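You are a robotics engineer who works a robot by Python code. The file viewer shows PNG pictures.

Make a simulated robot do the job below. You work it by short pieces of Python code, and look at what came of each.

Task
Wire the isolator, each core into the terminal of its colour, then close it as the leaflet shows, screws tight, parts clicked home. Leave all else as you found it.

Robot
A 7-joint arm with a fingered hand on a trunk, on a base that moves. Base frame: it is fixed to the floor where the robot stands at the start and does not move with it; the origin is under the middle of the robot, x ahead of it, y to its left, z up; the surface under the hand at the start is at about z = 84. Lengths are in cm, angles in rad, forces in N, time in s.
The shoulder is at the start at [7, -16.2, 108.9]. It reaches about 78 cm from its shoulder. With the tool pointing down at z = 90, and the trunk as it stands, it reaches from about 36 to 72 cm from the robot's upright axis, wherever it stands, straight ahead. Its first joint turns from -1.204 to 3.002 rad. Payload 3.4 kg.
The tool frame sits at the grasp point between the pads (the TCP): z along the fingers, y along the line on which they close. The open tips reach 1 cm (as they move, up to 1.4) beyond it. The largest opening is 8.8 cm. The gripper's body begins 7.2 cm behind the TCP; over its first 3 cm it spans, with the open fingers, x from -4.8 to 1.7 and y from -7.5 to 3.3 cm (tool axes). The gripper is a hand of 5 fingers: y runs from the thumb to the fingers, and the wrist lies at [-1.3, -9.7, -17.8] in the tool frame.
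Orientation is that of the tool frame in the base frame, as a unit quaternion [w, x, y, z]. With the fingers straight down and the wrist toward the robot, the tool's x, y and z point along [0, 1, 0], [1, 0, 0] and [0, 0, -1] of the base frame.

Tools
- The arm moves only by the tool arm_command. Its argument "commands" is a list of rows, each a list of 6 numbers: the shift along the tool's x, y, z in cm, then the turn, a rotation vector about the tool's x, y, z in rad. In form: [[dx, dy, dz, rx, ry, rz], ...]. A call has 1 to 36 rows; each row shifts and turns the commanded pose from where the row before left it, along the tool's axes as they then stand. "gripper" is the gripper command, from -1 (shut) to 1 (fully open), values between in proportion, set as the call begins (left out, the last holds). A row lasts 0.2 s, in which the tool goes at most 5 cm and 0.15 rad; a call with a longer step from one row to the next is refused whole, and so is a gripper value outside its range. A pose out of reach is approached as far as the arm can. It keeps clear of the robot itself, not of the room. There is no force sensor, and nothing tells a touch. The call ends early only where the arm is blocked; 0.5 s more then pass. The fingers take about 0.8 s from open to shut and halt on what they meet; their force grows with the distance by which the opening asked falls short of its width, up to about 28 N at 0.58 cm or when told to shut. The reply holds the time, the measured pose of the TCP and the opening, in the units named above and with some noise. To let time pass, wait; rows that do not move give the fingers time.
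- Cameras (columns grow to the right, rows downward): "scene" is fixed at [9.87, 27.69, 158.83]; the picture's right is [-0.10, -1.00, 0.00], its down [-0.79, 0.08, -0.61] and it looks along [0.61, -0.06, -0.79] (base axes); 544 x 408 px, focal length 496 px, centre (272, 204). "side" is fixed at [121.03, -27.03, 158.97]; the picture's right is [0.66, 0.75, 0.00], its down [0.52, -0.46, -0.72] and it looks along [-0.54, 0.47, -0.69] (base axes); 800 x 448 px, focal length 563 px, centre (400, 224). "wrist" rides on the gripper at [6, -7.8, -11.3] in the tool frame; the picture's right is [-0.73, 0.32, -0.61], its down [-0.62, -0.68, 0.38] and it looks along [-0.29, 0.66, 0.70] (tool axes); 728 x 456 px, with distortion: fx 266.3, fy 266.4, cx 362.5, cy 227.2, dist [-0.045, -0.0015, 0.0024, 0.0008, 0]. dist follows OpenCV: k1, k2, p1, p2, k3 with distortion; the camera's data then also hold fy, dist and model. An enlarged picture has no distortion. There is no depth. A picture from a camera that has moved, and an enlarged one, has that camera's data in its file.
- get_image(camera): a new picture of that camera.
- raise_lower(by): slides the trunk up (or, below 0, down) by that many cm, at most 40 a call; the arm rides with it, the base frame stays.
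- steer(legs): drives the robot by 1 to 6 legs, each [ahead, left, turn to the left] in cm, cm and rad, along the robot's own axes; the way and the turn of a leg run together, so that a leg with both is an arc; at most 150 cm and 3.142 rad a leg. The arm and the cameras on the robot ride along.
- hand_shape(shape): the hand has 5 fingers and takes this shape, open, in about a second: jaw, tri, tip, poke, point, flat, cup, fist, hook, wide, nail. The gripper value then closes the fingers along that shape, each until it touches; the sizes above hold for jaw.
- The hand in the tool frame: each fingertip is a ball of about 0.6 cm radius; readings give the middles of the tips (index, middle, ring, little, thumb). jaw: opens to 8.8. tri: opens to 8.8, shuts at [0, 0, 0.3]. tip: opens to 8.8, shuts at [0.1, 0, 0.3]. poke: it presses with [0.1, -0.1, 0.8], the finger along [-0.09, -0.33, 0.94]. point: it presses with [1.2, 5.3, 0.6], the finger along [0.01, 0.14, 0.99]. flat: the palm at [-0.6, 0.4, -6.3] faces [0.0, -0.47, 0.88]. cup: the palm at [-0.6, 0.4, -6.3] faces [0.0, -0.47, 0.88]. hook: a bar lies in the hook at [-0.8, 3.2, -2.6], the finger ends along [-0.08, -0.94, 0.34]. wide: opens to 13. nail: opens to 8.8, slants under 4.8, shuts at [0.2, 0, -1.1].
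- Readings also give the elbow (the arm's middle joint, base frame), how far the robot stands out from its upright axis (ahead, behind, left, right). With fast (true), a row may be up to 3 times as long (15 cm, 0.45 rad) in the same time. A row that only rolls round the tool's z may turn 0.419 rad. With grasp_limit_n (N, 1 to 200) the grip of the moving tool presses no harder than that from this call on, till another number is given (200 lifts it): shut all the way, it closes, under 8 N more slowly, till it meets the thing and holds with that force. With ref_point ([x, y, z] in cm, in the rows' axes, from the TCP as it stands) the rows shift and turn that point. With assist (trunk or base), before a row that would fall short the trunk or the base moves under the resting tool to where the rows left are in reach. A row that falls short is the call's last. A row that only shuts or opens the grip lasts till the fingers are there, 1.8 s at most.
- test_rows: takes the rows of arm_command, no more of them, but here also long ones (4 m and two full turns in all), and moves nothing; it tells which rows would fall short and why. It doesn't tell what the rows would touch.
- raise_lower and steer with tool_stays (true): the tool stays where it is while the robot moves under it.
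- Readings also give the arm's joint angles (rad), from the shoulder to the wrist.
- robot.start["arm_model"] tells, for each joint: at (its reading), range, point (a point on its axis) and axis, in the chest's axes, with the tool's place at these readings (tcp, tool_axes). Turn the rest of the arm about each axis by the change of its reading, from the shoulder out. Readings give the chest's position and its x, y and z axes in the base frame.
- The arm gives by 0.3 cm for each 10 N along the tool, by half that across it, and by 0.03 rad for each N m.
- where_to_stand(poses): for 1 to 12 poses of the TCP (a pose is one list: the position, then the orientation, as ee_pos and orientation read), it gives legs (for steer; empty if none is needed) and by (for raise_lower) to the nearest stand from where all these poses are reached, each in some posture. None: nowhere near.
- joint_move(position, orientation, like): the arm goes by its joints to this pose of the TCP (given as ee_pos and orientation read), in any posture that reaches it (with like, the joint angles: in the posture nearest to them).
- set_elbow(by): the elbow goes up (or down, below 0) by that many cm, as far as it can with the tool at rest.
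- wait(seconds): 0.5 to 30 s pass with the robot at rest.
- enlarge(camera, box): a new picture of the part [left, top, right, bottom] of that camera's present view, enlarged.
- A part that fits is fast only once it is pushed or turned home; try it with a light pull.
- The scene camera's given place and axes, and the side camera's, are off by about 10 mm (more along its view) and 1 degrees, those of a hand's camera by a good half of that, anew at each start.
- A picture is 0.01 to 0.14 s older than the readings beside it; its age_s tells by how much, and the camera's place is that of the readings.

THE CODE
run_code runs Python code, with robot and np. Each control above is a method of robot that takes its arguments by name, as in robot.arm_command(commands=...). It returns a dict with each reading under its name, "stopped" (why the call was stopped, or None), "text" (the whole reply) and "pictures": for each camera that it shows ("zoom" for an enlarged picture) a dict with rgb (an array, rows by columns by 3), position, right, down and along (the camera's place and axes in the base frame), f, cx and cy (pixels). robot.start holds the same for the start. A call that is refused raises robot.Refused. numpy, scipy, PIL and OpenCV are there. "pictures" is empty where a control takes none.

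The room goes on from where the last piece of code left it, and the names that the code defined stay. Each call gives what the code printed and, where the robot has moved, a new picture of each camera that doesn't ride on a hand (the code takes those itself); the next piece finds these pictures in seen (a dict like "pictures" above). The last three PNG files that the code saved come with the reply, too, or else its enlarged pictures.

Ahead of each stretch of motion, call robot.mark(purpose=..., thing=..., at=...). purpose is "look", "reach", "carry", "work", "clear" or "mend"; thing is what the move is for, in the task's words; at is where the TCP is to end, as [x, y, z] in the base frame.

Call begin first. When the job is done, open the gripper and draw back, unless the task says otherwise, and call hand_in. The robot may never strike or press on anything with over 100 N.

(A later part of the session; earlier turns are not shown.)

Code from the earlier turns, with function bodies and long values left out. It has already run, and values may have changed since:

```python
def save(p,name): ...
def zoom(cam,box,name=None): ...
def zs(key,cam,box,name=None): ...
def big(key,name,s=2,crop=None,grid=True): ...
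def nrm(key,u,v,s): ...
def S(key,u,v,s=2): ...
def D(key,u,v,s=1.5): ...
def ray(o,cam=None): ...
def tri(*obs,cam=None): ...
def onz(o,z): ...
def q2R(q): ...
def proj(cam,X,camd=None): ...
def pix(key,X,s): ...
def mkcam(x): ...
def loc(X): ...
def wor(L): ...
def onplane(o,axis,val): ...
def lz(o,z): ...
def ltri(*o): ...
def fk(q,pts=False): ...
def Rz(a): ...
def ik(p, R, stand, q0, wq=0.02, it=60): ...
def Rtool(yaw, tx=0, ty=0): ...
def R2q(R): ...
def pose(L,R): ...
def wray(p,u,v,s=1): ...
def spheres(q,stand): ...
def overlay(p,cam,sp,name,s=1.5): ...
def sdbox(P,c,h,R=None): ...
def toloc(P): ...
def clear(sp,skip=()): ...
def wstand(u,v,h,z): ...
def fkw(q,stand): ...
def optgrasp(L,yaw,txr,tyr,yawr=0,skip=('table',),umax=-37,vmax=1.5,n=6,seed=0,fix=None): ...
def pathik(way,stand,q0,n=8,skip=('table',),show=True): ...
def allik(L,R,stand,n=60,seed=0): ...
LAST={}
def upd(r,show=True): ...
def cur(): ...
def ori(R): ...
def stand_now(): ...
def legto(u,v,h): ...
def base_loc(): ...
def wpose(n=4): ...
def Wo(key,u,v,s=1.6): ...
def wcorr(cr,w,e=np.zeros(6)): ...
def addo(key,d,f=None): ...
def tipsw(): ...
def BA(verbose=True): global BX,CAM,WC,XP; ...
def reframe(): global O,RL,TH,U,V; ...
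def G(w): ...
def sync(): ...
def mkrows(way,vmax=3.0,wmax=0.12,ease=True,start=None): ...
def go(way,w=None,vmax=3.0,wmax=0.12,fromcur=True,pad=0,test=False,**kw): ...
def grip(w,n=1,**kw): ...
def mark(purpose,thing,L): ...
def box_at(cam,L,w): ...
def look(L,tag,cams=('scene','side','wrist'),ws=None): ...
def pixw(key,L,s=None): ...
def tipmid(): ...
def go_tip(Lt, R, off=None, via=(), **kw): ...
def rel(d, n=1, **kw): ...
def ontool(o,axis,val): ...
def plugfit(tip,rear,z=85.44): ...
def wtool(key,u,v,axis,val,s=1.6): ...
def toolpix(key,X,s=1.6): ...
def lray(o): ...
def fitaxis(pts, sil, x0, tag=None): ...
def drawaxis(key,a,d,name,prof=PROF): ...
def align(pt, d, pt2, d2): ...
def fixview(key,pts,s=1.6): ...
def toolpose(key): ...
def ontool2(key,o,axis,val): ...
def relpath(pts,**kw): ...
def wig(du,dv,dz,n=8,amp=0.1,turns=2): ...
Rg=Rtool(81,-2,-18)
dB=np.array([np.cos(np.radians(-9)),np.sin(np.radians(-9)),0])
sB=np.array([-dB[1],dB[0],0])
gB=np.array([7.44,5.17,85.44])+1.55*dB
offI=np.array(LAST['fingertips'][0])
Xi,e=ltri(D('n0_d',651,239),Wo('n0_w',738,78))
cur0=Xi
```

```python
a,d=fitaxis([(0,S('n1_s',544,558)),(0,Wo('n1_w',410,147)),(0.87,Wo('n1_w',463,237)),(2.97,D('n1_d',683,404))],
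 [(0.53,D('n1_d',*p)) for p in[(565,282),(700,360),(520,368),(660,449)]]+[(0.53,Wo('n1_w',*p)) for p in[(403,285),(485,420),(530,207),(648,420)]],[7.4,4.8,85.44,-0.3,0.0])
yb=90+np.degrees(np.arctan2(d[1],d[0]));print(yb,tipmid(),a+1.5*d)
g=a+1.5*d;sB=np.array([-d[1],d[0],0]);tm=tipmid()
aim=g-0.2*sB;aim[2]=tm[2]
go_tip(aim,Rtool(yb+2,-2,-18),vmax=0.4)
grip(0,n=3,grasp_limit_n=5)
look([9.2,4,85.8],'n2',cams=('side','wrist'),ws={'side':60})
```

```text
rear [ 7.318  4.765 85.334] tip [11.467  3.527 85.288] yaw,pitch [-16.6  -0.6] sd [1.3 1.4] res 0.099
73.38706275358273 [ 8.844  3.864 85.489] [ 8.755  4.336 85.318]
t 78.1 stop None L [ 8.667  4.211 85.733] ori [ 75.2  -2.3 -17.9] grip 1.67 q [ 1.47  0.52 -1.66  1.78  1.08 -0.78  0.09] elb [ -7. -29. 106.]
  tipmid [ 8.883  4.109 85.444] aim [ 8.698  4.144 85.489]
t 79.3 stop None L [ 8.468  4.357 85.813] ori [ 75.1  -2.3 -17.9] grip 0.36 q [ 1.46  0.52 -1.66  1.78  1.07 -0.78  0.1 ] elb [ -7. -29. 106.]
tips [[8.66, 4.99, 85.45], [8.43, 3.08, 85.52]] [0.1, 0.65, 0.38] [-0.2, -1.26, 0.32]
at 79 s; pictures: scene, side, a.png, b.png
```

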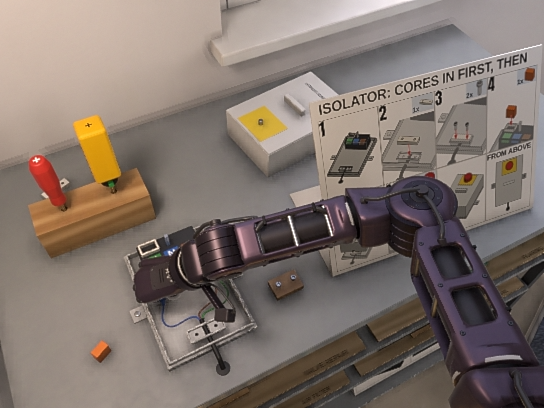

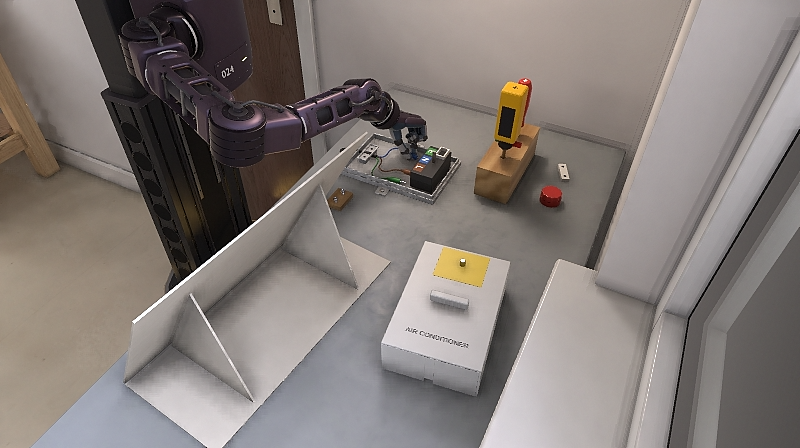

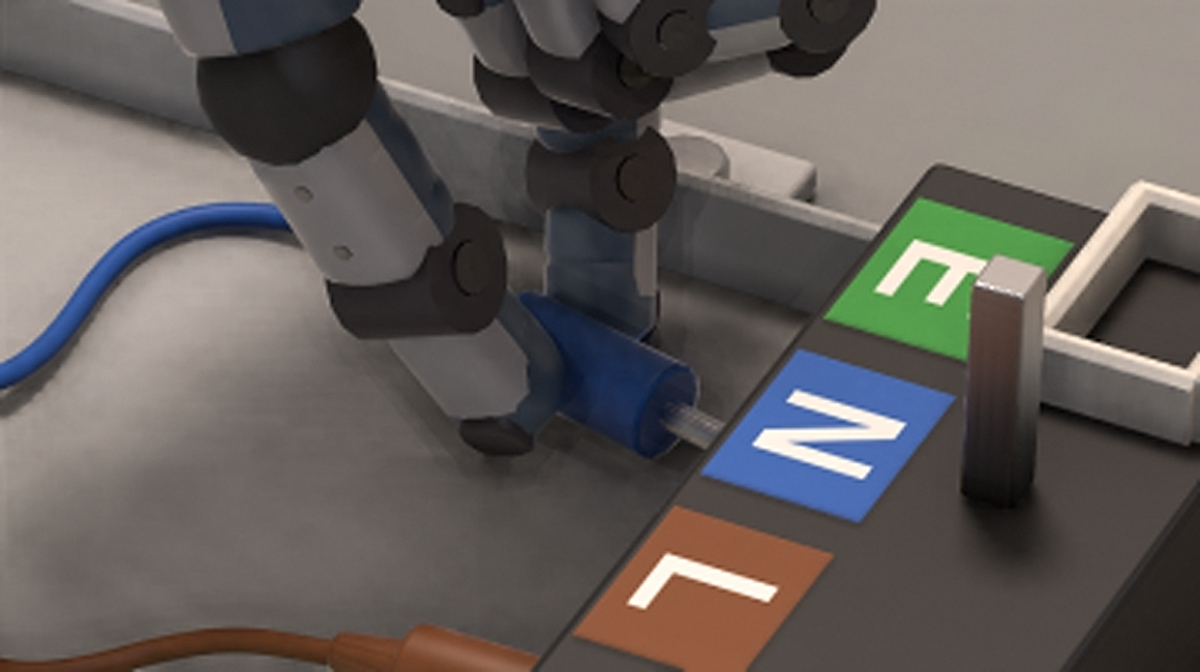

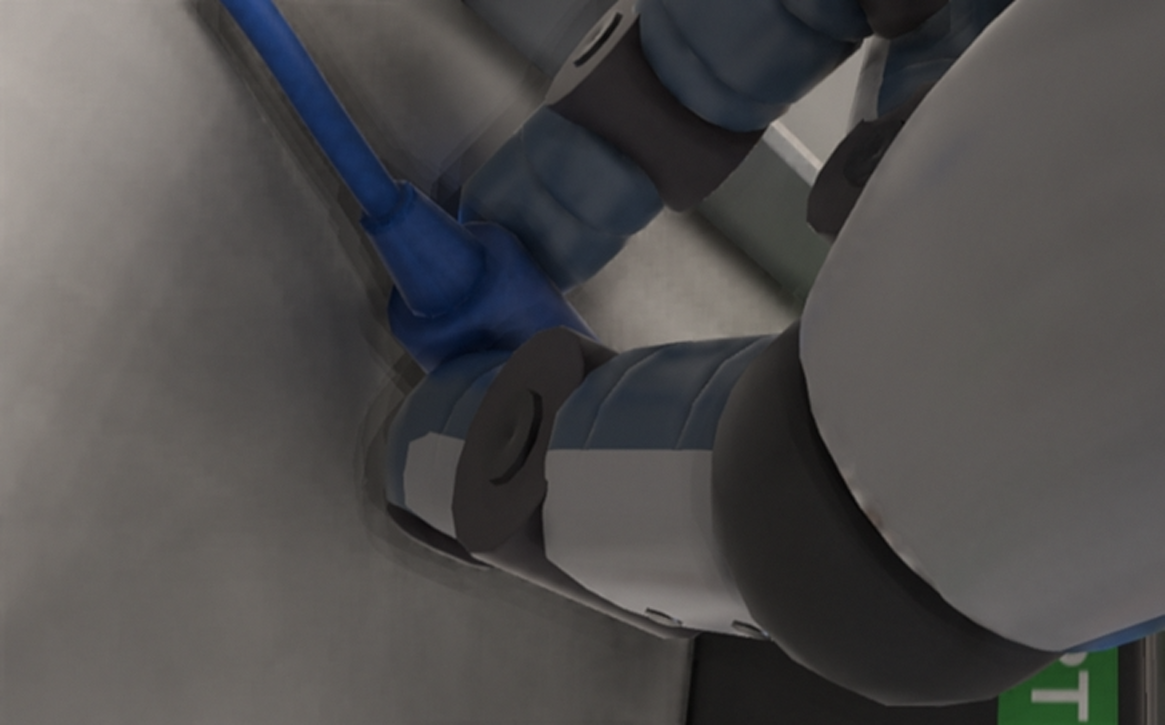

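```python
mark('carry','blue core',[10.2,0.2,87.1])
R1=Rtool(88.5,-2,-18)
go_tip([8.1,0.0,86.95],R1,via=[(tipmid()+[0,0,1.3],cur()[1],0.6)],vmax=1.1,wmax=0.06,pad=1)
print(LAST['fingertips'])
look([9,0,86.6],'n3',ws={'side':60})
```

```text
t 81.6 stop None L [ 8.287  0.132 86.973] ori [ 88.7  -2.1 -18.2] grip 0.57 q [ 1.49  0.66 -1.67  1.77  1.47 -0.7  -0.46] elb [ -9. -33. 108.]
  tipmid [ 8.357 -0.112 86.62 ] aim [ 8.1   0.   86.95]
[[0.1, 0.72, 0.45], [-0.74, -0.31, -4.5], [-2.08, -0.53, -5.18], [-3.05, -0.61, -5.54], [-0.03, -1.23, 0.25]]
at 82 s; pictures: scene, side, a.png, b.png, c.png
```

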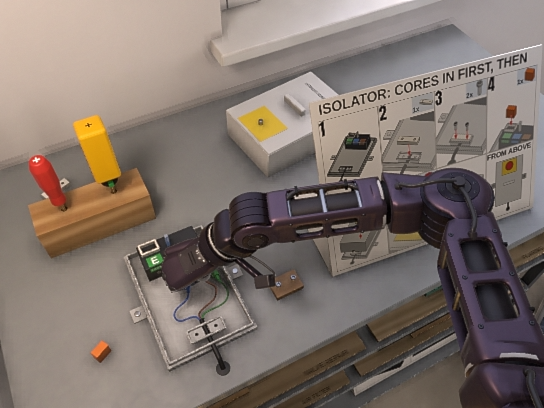

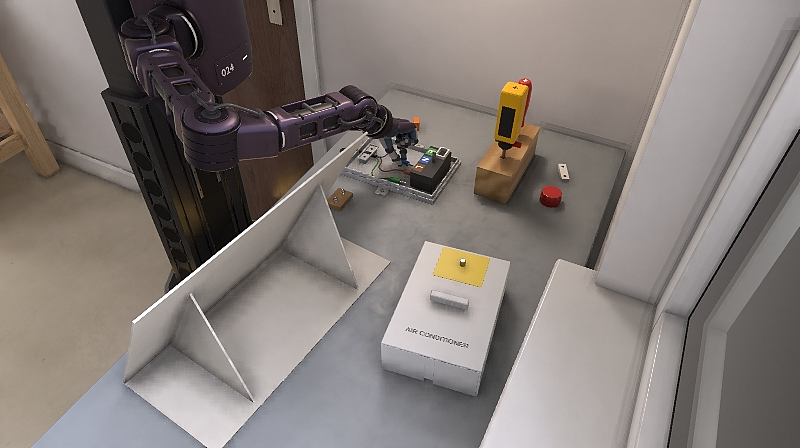

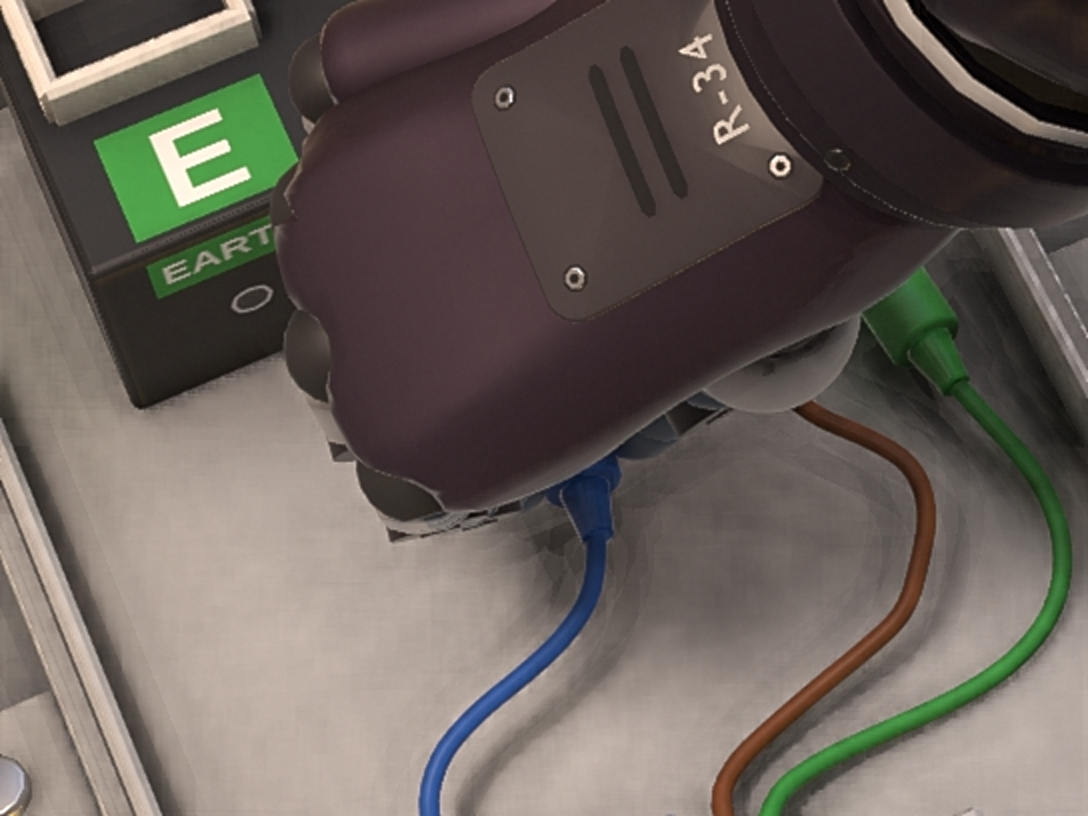

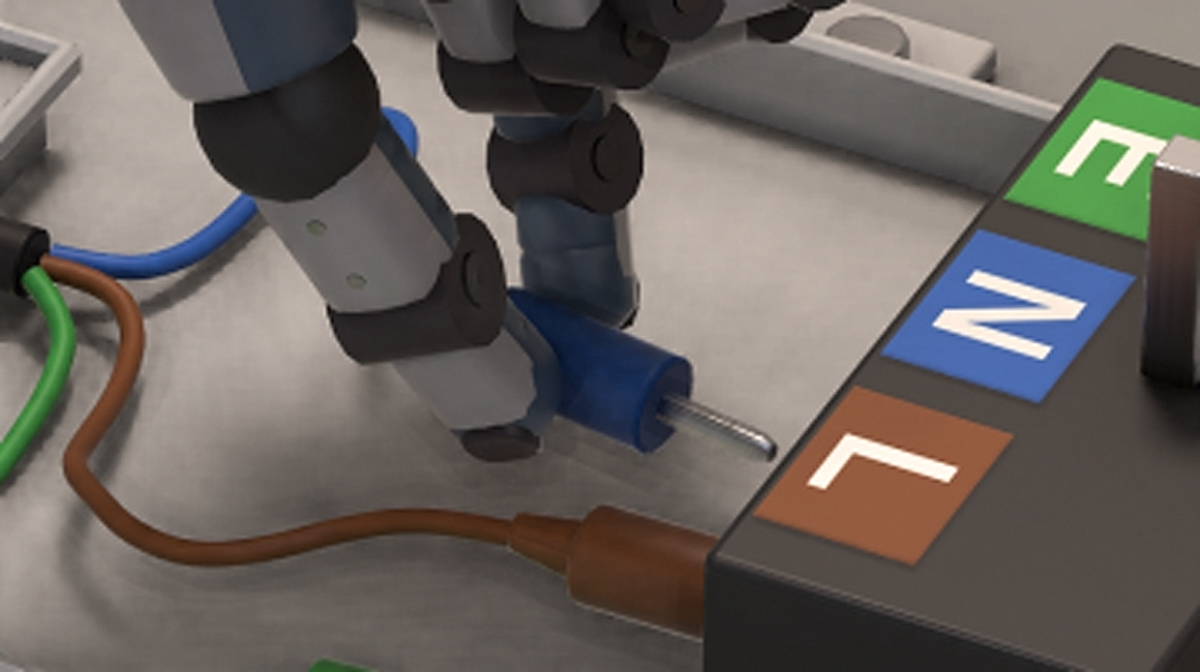

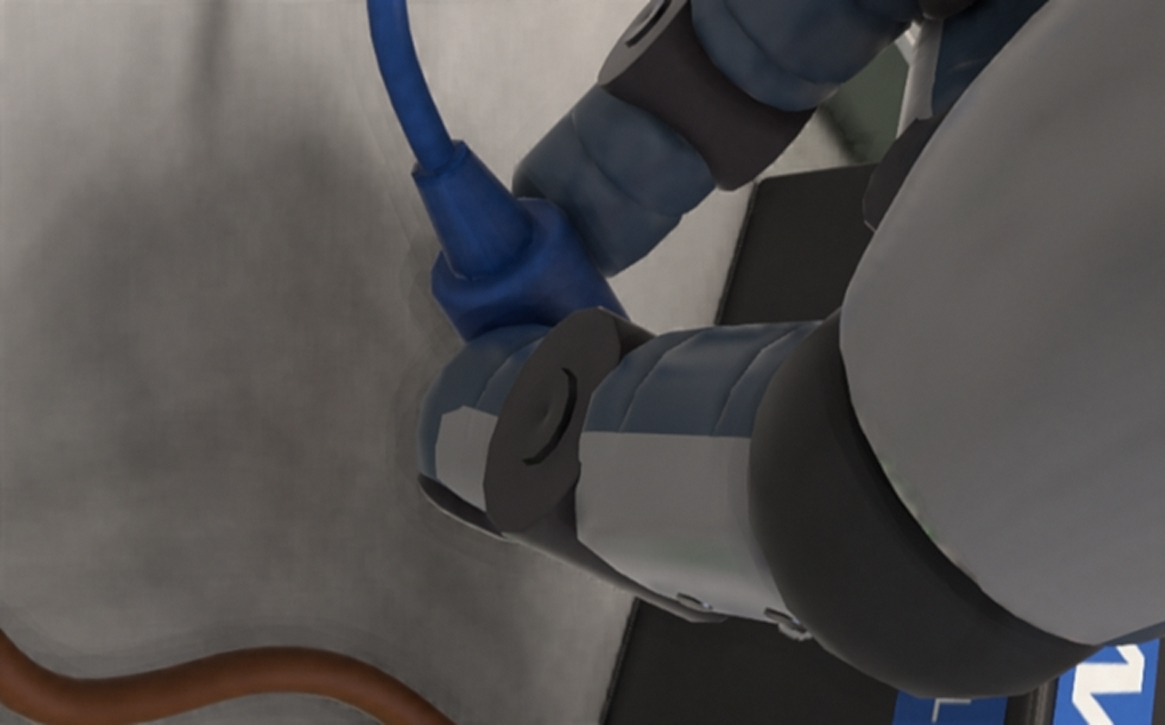

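```python
a,d=fitaxis([(0,S('n3_s',597,538)),(0,Wo('n3_w',440,160)),(0.87,Wo('n3_w',497,247)),(0.87,S('n3_s',585,484)),(2.97,D('n3_d',665,405)),(4.31,D('n3_d',772,452))],
 [(0.53,D('n3_d',*p)) for p in[(525,291),(680,356),(560,414),(640,451)]]+[(0.53,Wo('n3_w',*p)) for p in[(435,292),(465,340),(562,212),(625,313)]],[6.9,0,86.5,0,0.0])
print('brown tail',onplane(D('n3_d',513,531),1,-3.0))
L1,R1=align(a+4.33*d,d,[12.0,0.0,86.62],[1,0,0]);print(L1,ori(R1))
go([(L1,R1)],vmax=0.35,wmax=0.05,pad=1)
look([10,0,86.6],'n4',ws={'side':60})
```

```text
rear [ 6.804  0.093 86.683] tip [11.097 -0.323 86.307] yaw,pitch [-5.5 -5. ] sd [1.1 1.2] res 0.084
brown tail [ 9.399 -3.    86.558]
[ 9.112  0.18  87.037] [ 94.4  -1.9 -23.2]
t 82.9 stop None L [ 9.036  0.247 86.973] ori [ 94.3  -1.9 -22.7] grip 0.5 q [ 1.48  0.66 -1.66  1.75  1.5  -0.67 -0.63] elb [ -9. -33. 107.]
at 83 s; pictures: scene, side, a.png, b.png, c.png
```

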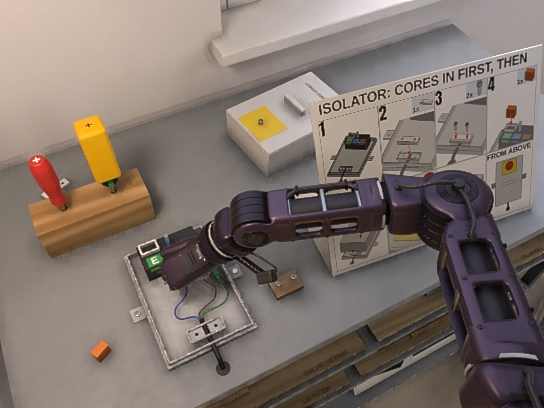

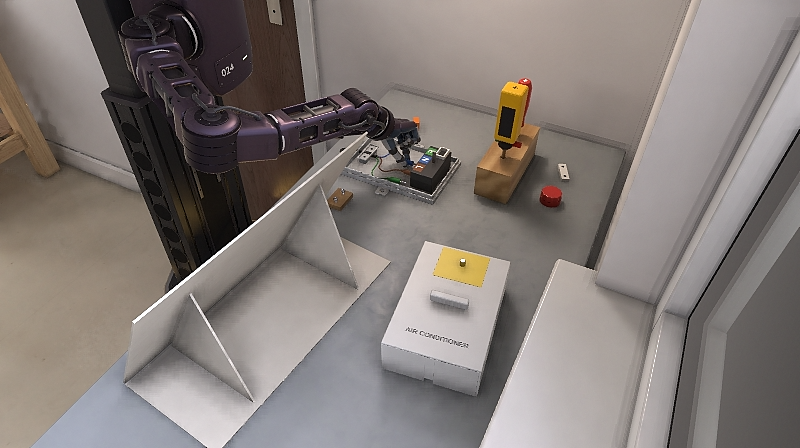

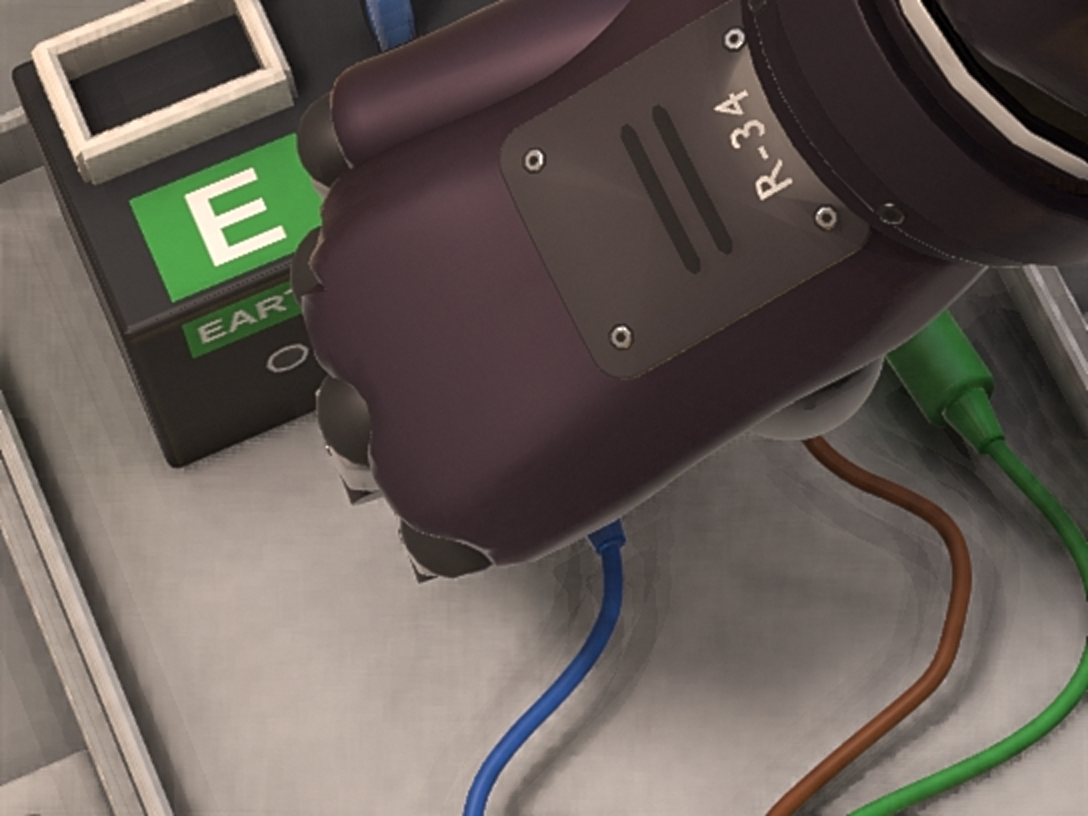

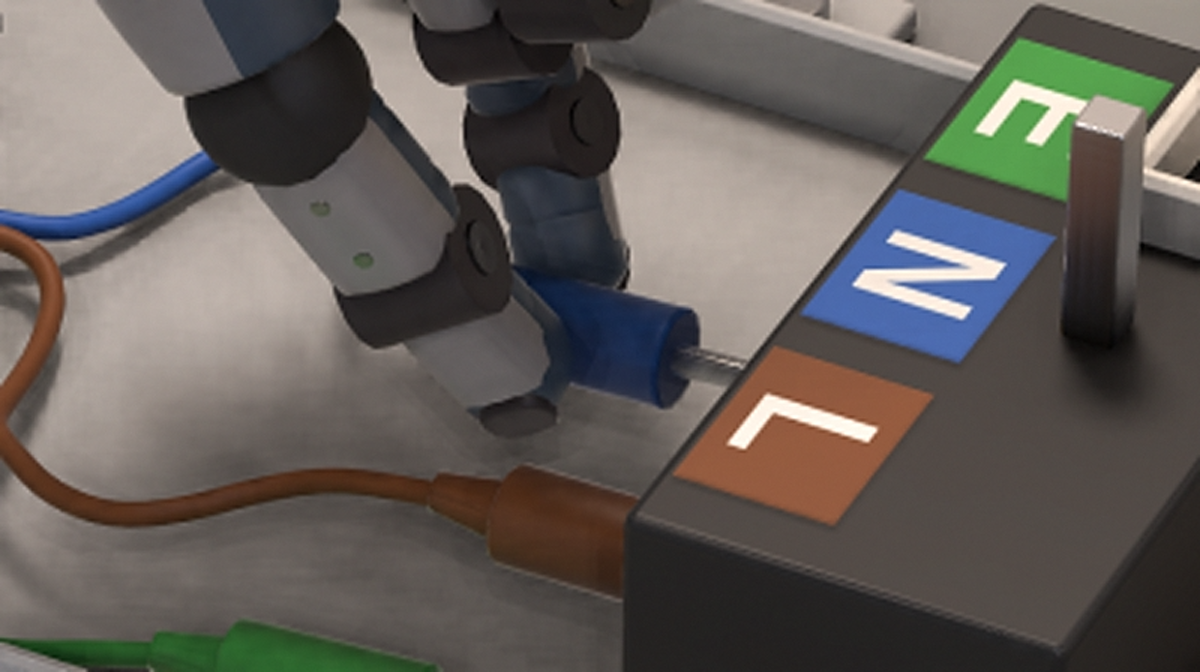

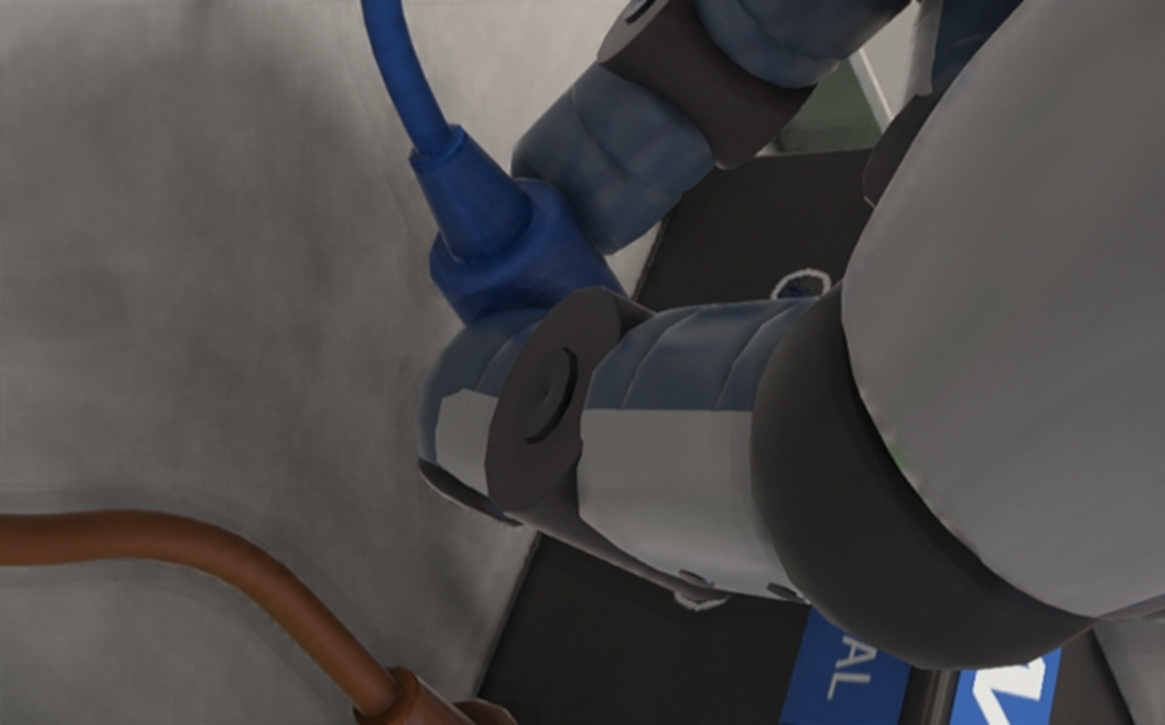

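```python
a,d=fitaxis([(0,S('n4_s',610,543)),(0,Wo('n4_w',437,146)),(0.87,Wo('n4_w',495,228)),(2.97,D('n4_d',679,358))],
 [(0.53,D('n4_d',*p)) for p in[(525,270),(685,308),(572,382),(660,407)]]+[(0.53,Wo('n4_w',*p)) for p in[(433,277),(464,323),(560,192),(625,294)]]+[(0,D('n4_d',738,374))],[7.6,0,86.6,0,0.0])
print(pixw('n4_w',loc(XP['hE'])),pixw('n4_w',loc(XP['hN'])))
tip=a+4.33*d
```

```text
rear [ 7.79   0.055 86.428] tip [12.108  0.077 86.744] yaw,pitch [0.3 4.2] sd [1.5 1.4] res 0.056
[804. 292.] [712. 575.]
at 83 s; pictures: none, as the robot has not moved
```

```python
mark('work','blue core',[11.0,0.2,86.8])
L1,R1=align(tip,d,[12.25,0.0,86.58],[1,0,0.01]);print(L1,ori(R1))
go([(L1,R1),(L1+[0.8,0,0],R1,0.25)],vmax=0.2,pad=1)
print(LAST['fingertips'],tipmid())
look([10,0,86.6],'n5',ws={'side':60})
```

```text
[ 9.199  0.185 87.002] [ 93.9  -2.2 -19.1]
t 84.7 stop None L [ 9.982  0.131 86.993] ori [ 94.   -2.1 -19.2] grip 0.56 q [ 1.47  0.63 -1.62  1.66  1.64 -0.73 -0.74] elb [ -9. -32. 107.]
[[0.1, 0.72, 0.45], [-0.74, -0.31, -4.5], [-2.18, -0.45, -5.14], [-3.05, -0.61, -5.54], [-0.05, -1.19, 0.22]] [10.084 -0.086 86.66 ]
at 85 s; pictures: scene, side, a.png, b.png, c.png
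```

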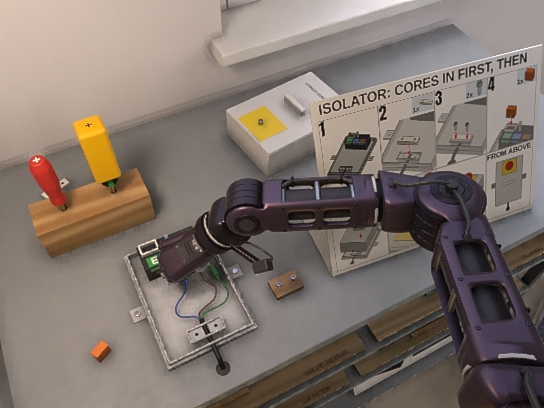

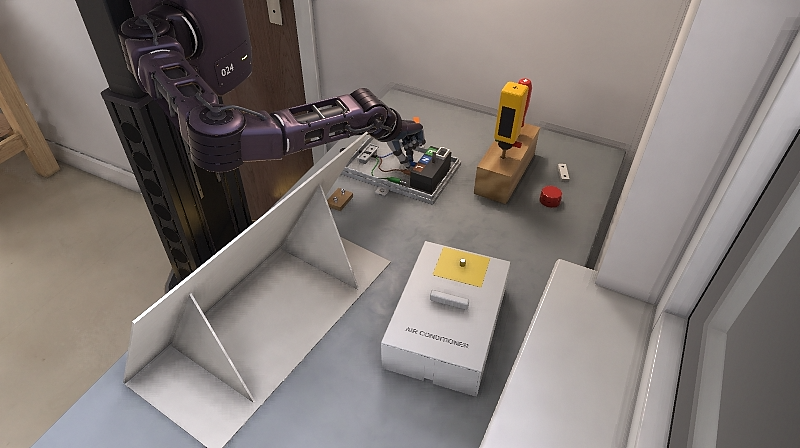

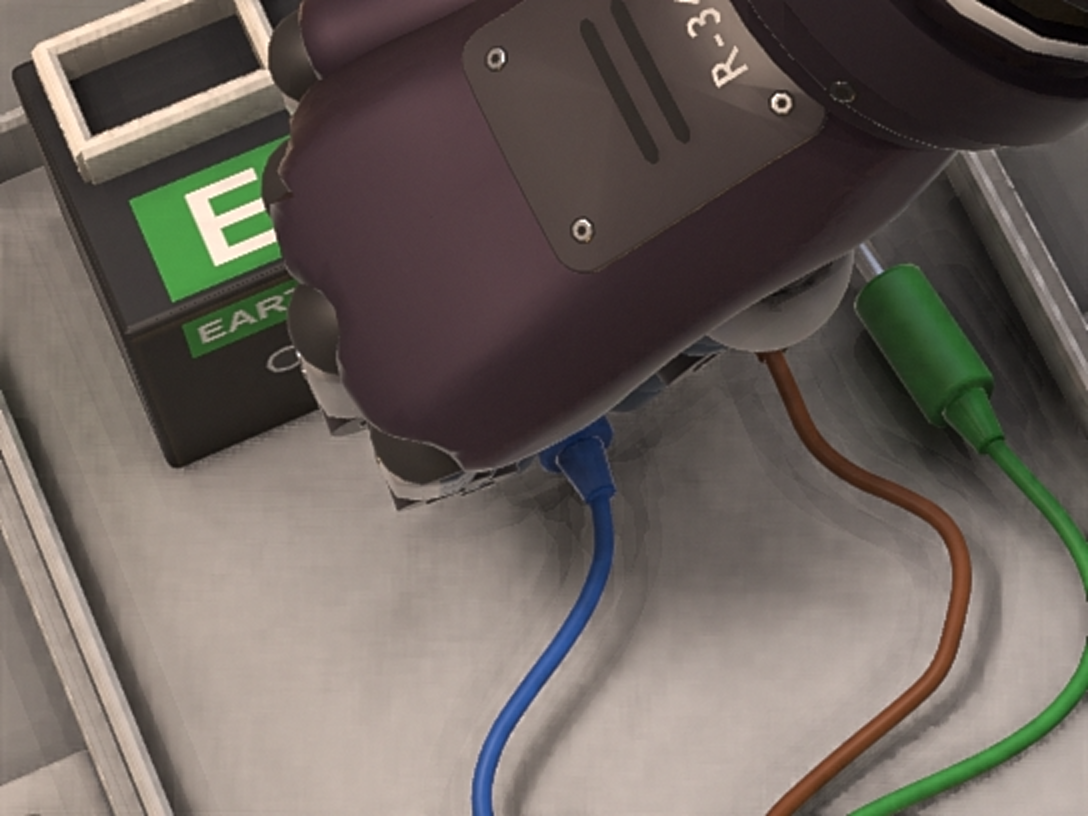

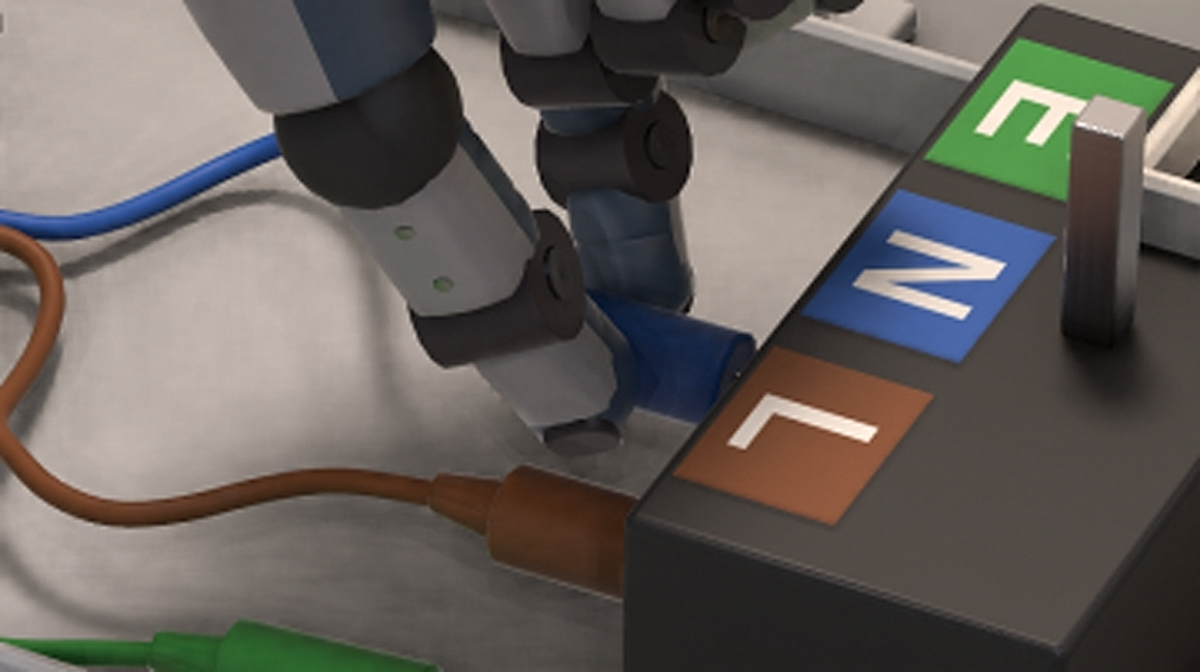

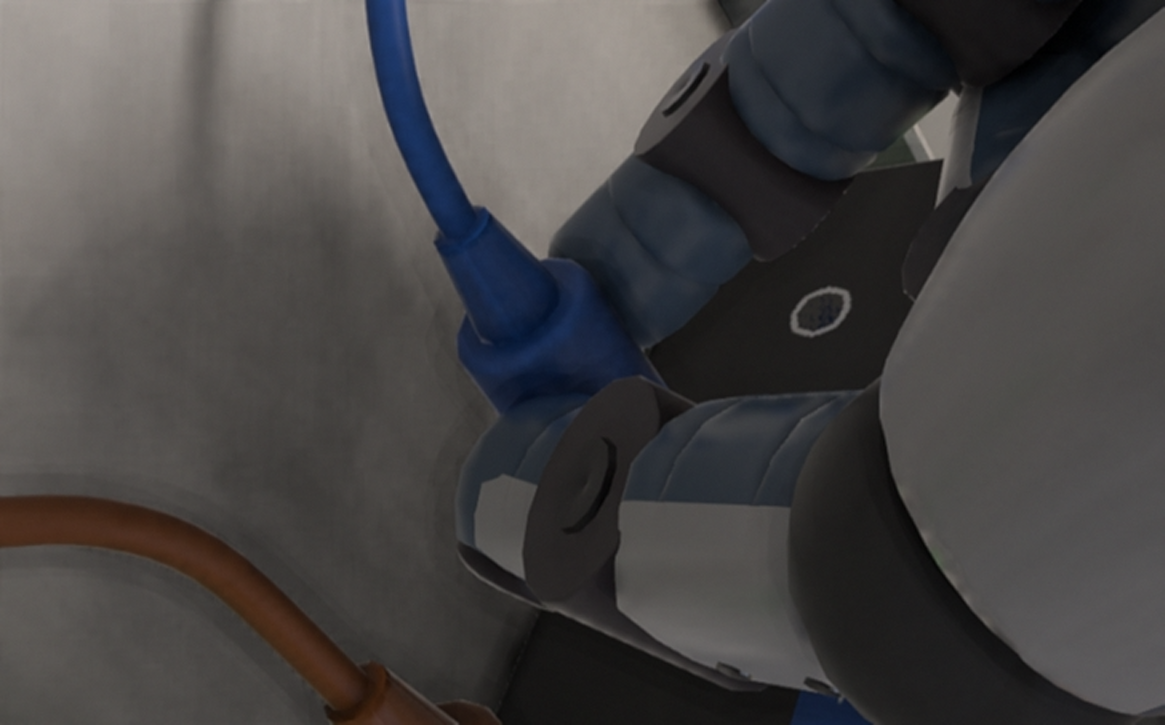

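```python
fixview('n5_w',[(821,312)])
a,d=fitaxis([(0,S('n5_s',599,496)),(0,Wo('n5_w',461,229)),(0.87,Wo('n5_w',522,308)),(0.87,S('n5_s',576,447)),(2.97,D('n5_d',736,382))],
 [(0.53,D('n5_d',*p)) for p in[(600,293),(742,334),(637,404),(697,421)]]+[(0.53,Wo('n5_w',*p)) for p in[(462,360),(497,408),(585,270),(660,378)]],[8.6,0,86.6,0,0.0])
print('index',ltri(D('n5_d',636,272),Wo('n5_w',628,272)),'brown tail',ltri(S('n5_s',771,355),Wo('n5_w',359,694)))
```

```text
{'hE': (821, 312)} view fix [0.003 0.049 0.072] res [ 0.5 -0.3]
rear [ 8.473 -0.077 86.587] tip [12.8    0.052 86.645] yaw,pitch [1.7 0.8] sd [1.5 1.4] res 0.035
index (array([ 9.841,  0.848, 86.896]), np.float64(0.044)) brown tail (array([ 9.492, -3.027, 86.589]), np.float64(0.015))
at 85 s; pictures: none, as the robot has not moved
```

```python
rel([0.35,0.04,0],n=2)
grip(1.3,n=1)
go_tip([10.2,0,86.33],Rtool(90,-2,-17),vmax=0.3,pad=1)
print(LAST['fingertips'],tipmid())
look([10,0,86.6],'n6',ws={'side':60})
```

```text
t 85.7 stop None L [10.282  0.257 87.203] ori [ 94.1  -2.1 -19.3] grip 0.47 q [ 1.47  0.62 -1.62  1.64  1.65 -0.73 -0.75] elb [ -9. -32. 107.]
t 86.8 stop None L [10.407  0.087 86.993] ori [ 94.1  -2.2 -19.2] grip 1.31 q [ 1.47  0.62 -1.62  1.64  1.65 -0.73 -0.75] elb [ -9. -32. 107.]
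tips [[10.34, 1.3, 86.67], [10.61, -1.27, 86.67]] [0.1, 1.2, 0.35] [-0.01, -1.38, 0.29]
t 87.7 stop None L [10.048  0.212 86.623] ori [ 89.7  -2.1 -17.2] grip 1.31 q [ 1.48  0.62 -1.64  1.66  1.59 -0.72 -0.61] elb [ -8. -32. 107.]
  tipmid [10.102  0.154 86.292] aim [10.2   0.   86.33]
[[0.1, 1.2, 0.35], [-0.71, -0.25, -3.96], [-2.03, -0.58, -4.57], [-3.07, -0.65, -5.18], [-0.01, -1.34, 0.31]] [10.102  0.154 86.292]
at 88 s; pictures: scene, side, a.png, b.png, c.png
```

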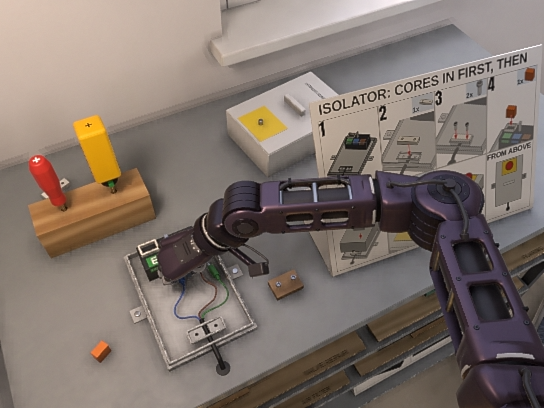

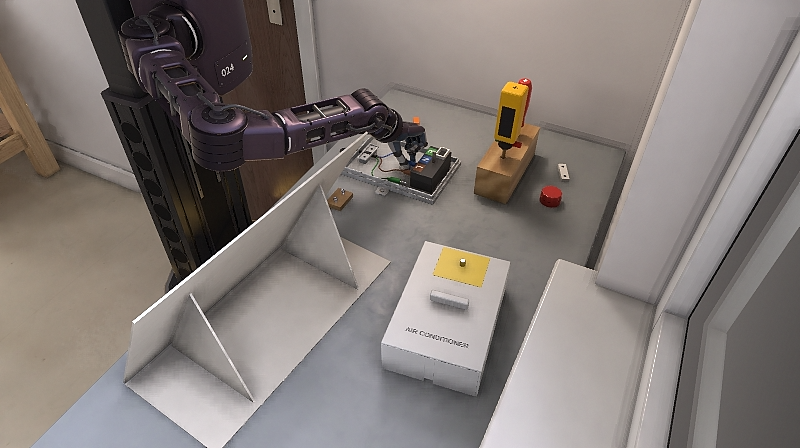

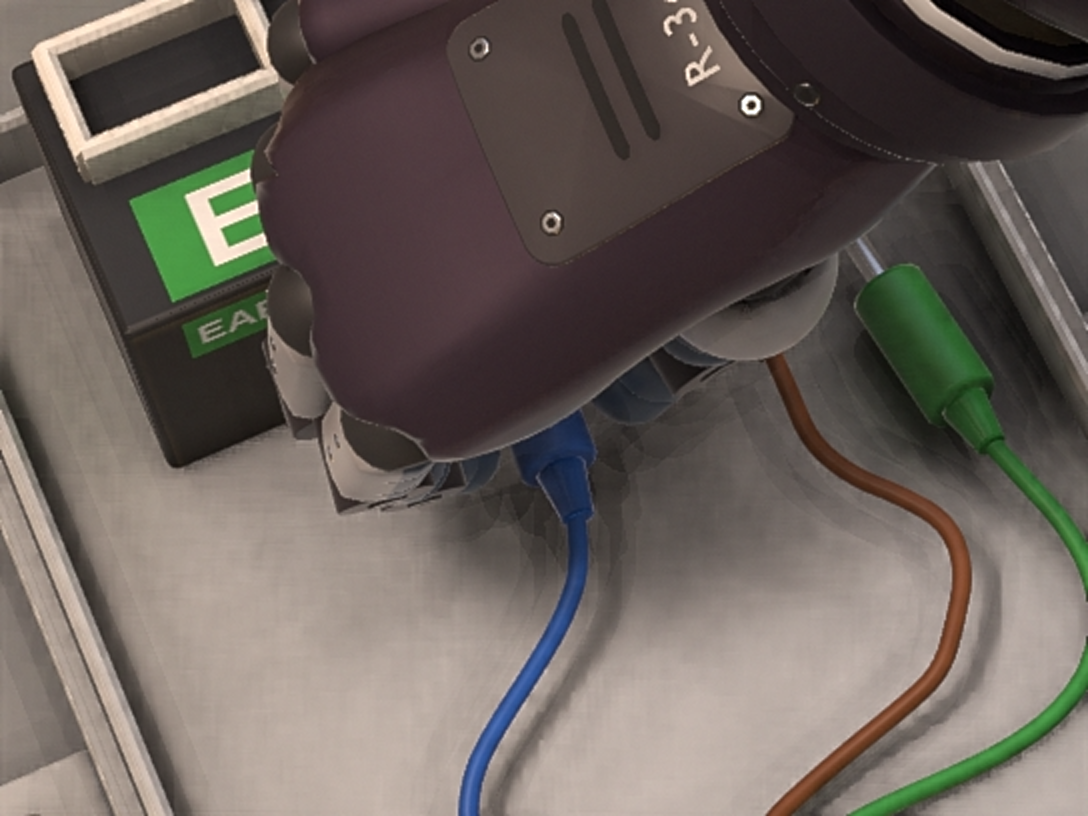

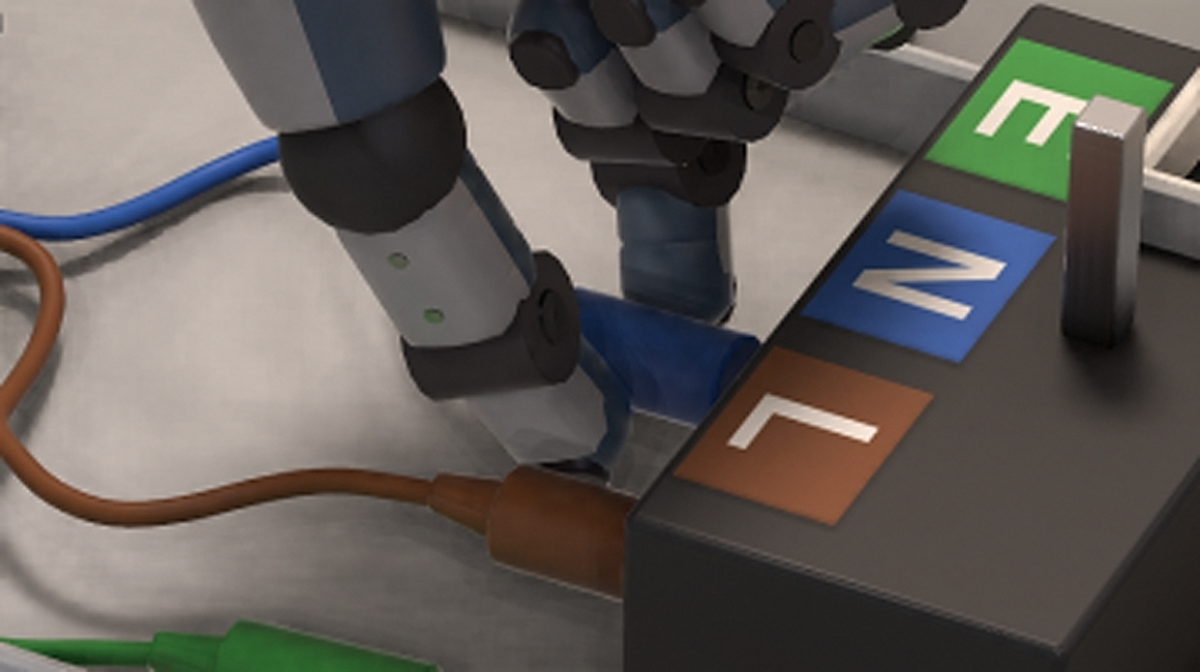

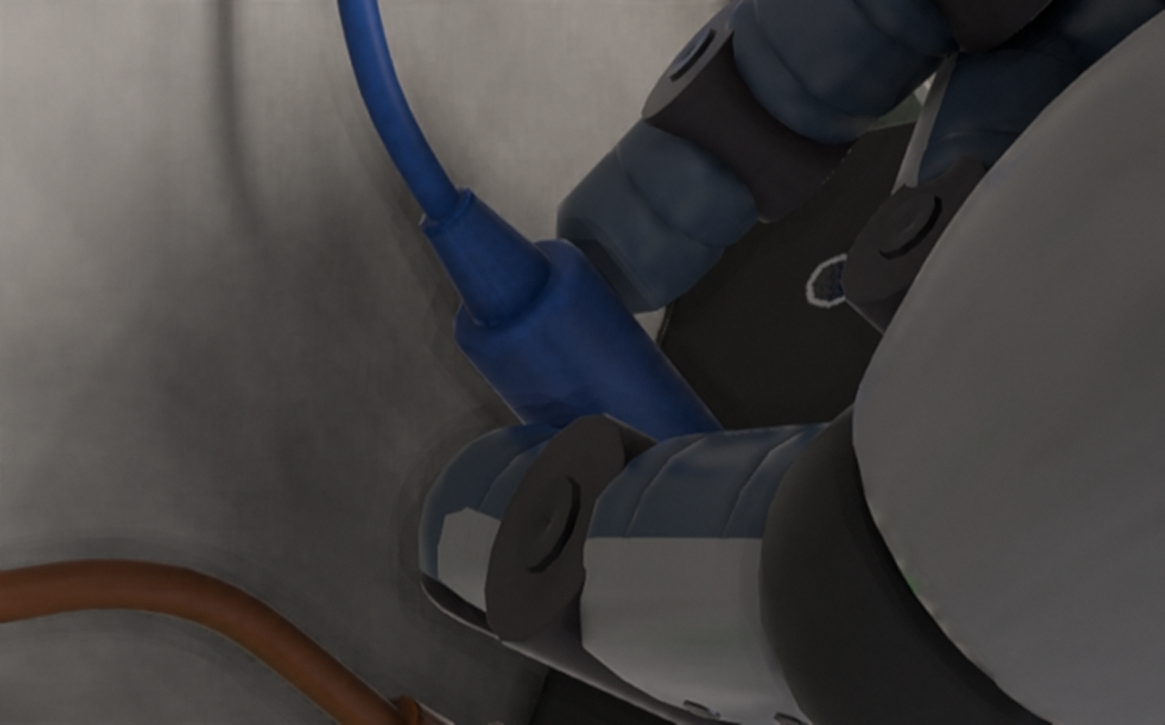

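```python
t,e=ltri(S('n6_s',580,516),Wo('n6_w',447,211));print('tail',t,e)
Xi,e=ltri(D('n6_d',679,276),Wo('n6_w',635,233));print('index',Xi,e)
tipP=np.array([12.8,0,86.62]);dd=(tipP-t)/np.linalg.norm(tipP-t);g=t+1.45*dd;print('grip pt',g)
rel([g[0]-Xi[0]+0.0,g[1]-tipmid()[1],np.clip(g[2]-Xi[2]+0.03,-0.3,0.1)],n=1)
grip(0,n=3,grasp_limit_n=7)
grip(0,n=2,grasp_limit_n=16)
look([10,0,86.6],'n7',ws={'side':60})
```

```text
tail [ 8.545  0.244 86.229] 0.008
index [10.088  1.383 86.553] 0.057
grip pt [ 9.986  0.161 86.362]
t 88.5 stop None L [ 9.944  0.222 86.633] ori [ 89.7  -2.  -17.1] grip 1.31 q [ 1.47  0.62 -1.64  1.66  1.58 -0.72 -0.61] elb [ -8. -32. 107.]
t 89.8 stop None L [ 9.977  0.198 86.663] ori [ 89.7  -2.2 -17.2] grip 0.73 q [ 1.47  0.62 -1.64  1.66  1.58 -0.72 -0.61] elb [ -8. -32. 107.]
tips [[9.95, 1.04, 86.43], [10.07, -0.79, 86.45]] [0.11, 0.83, 0.24] [-0.04, -0.99, 0.2]
t 90.6 stop None L [ 9.957  0.174 86.663] ori [ 89.7  -2.2 -17.2] grip 0.51 q [ 1.47  0.62 -1.64  1.66  1.58 -0.72 -0.61] elb [ -8. -32. 107.]
tips [[9.81, 1.03, 86.33], [9.9, -0.72, 86.45]] [0.25, 0.84, 0.31] [0.1, -0.9, 0.16]
at 91 s; pictures: scene, side, a.png, b.png, c.png
```

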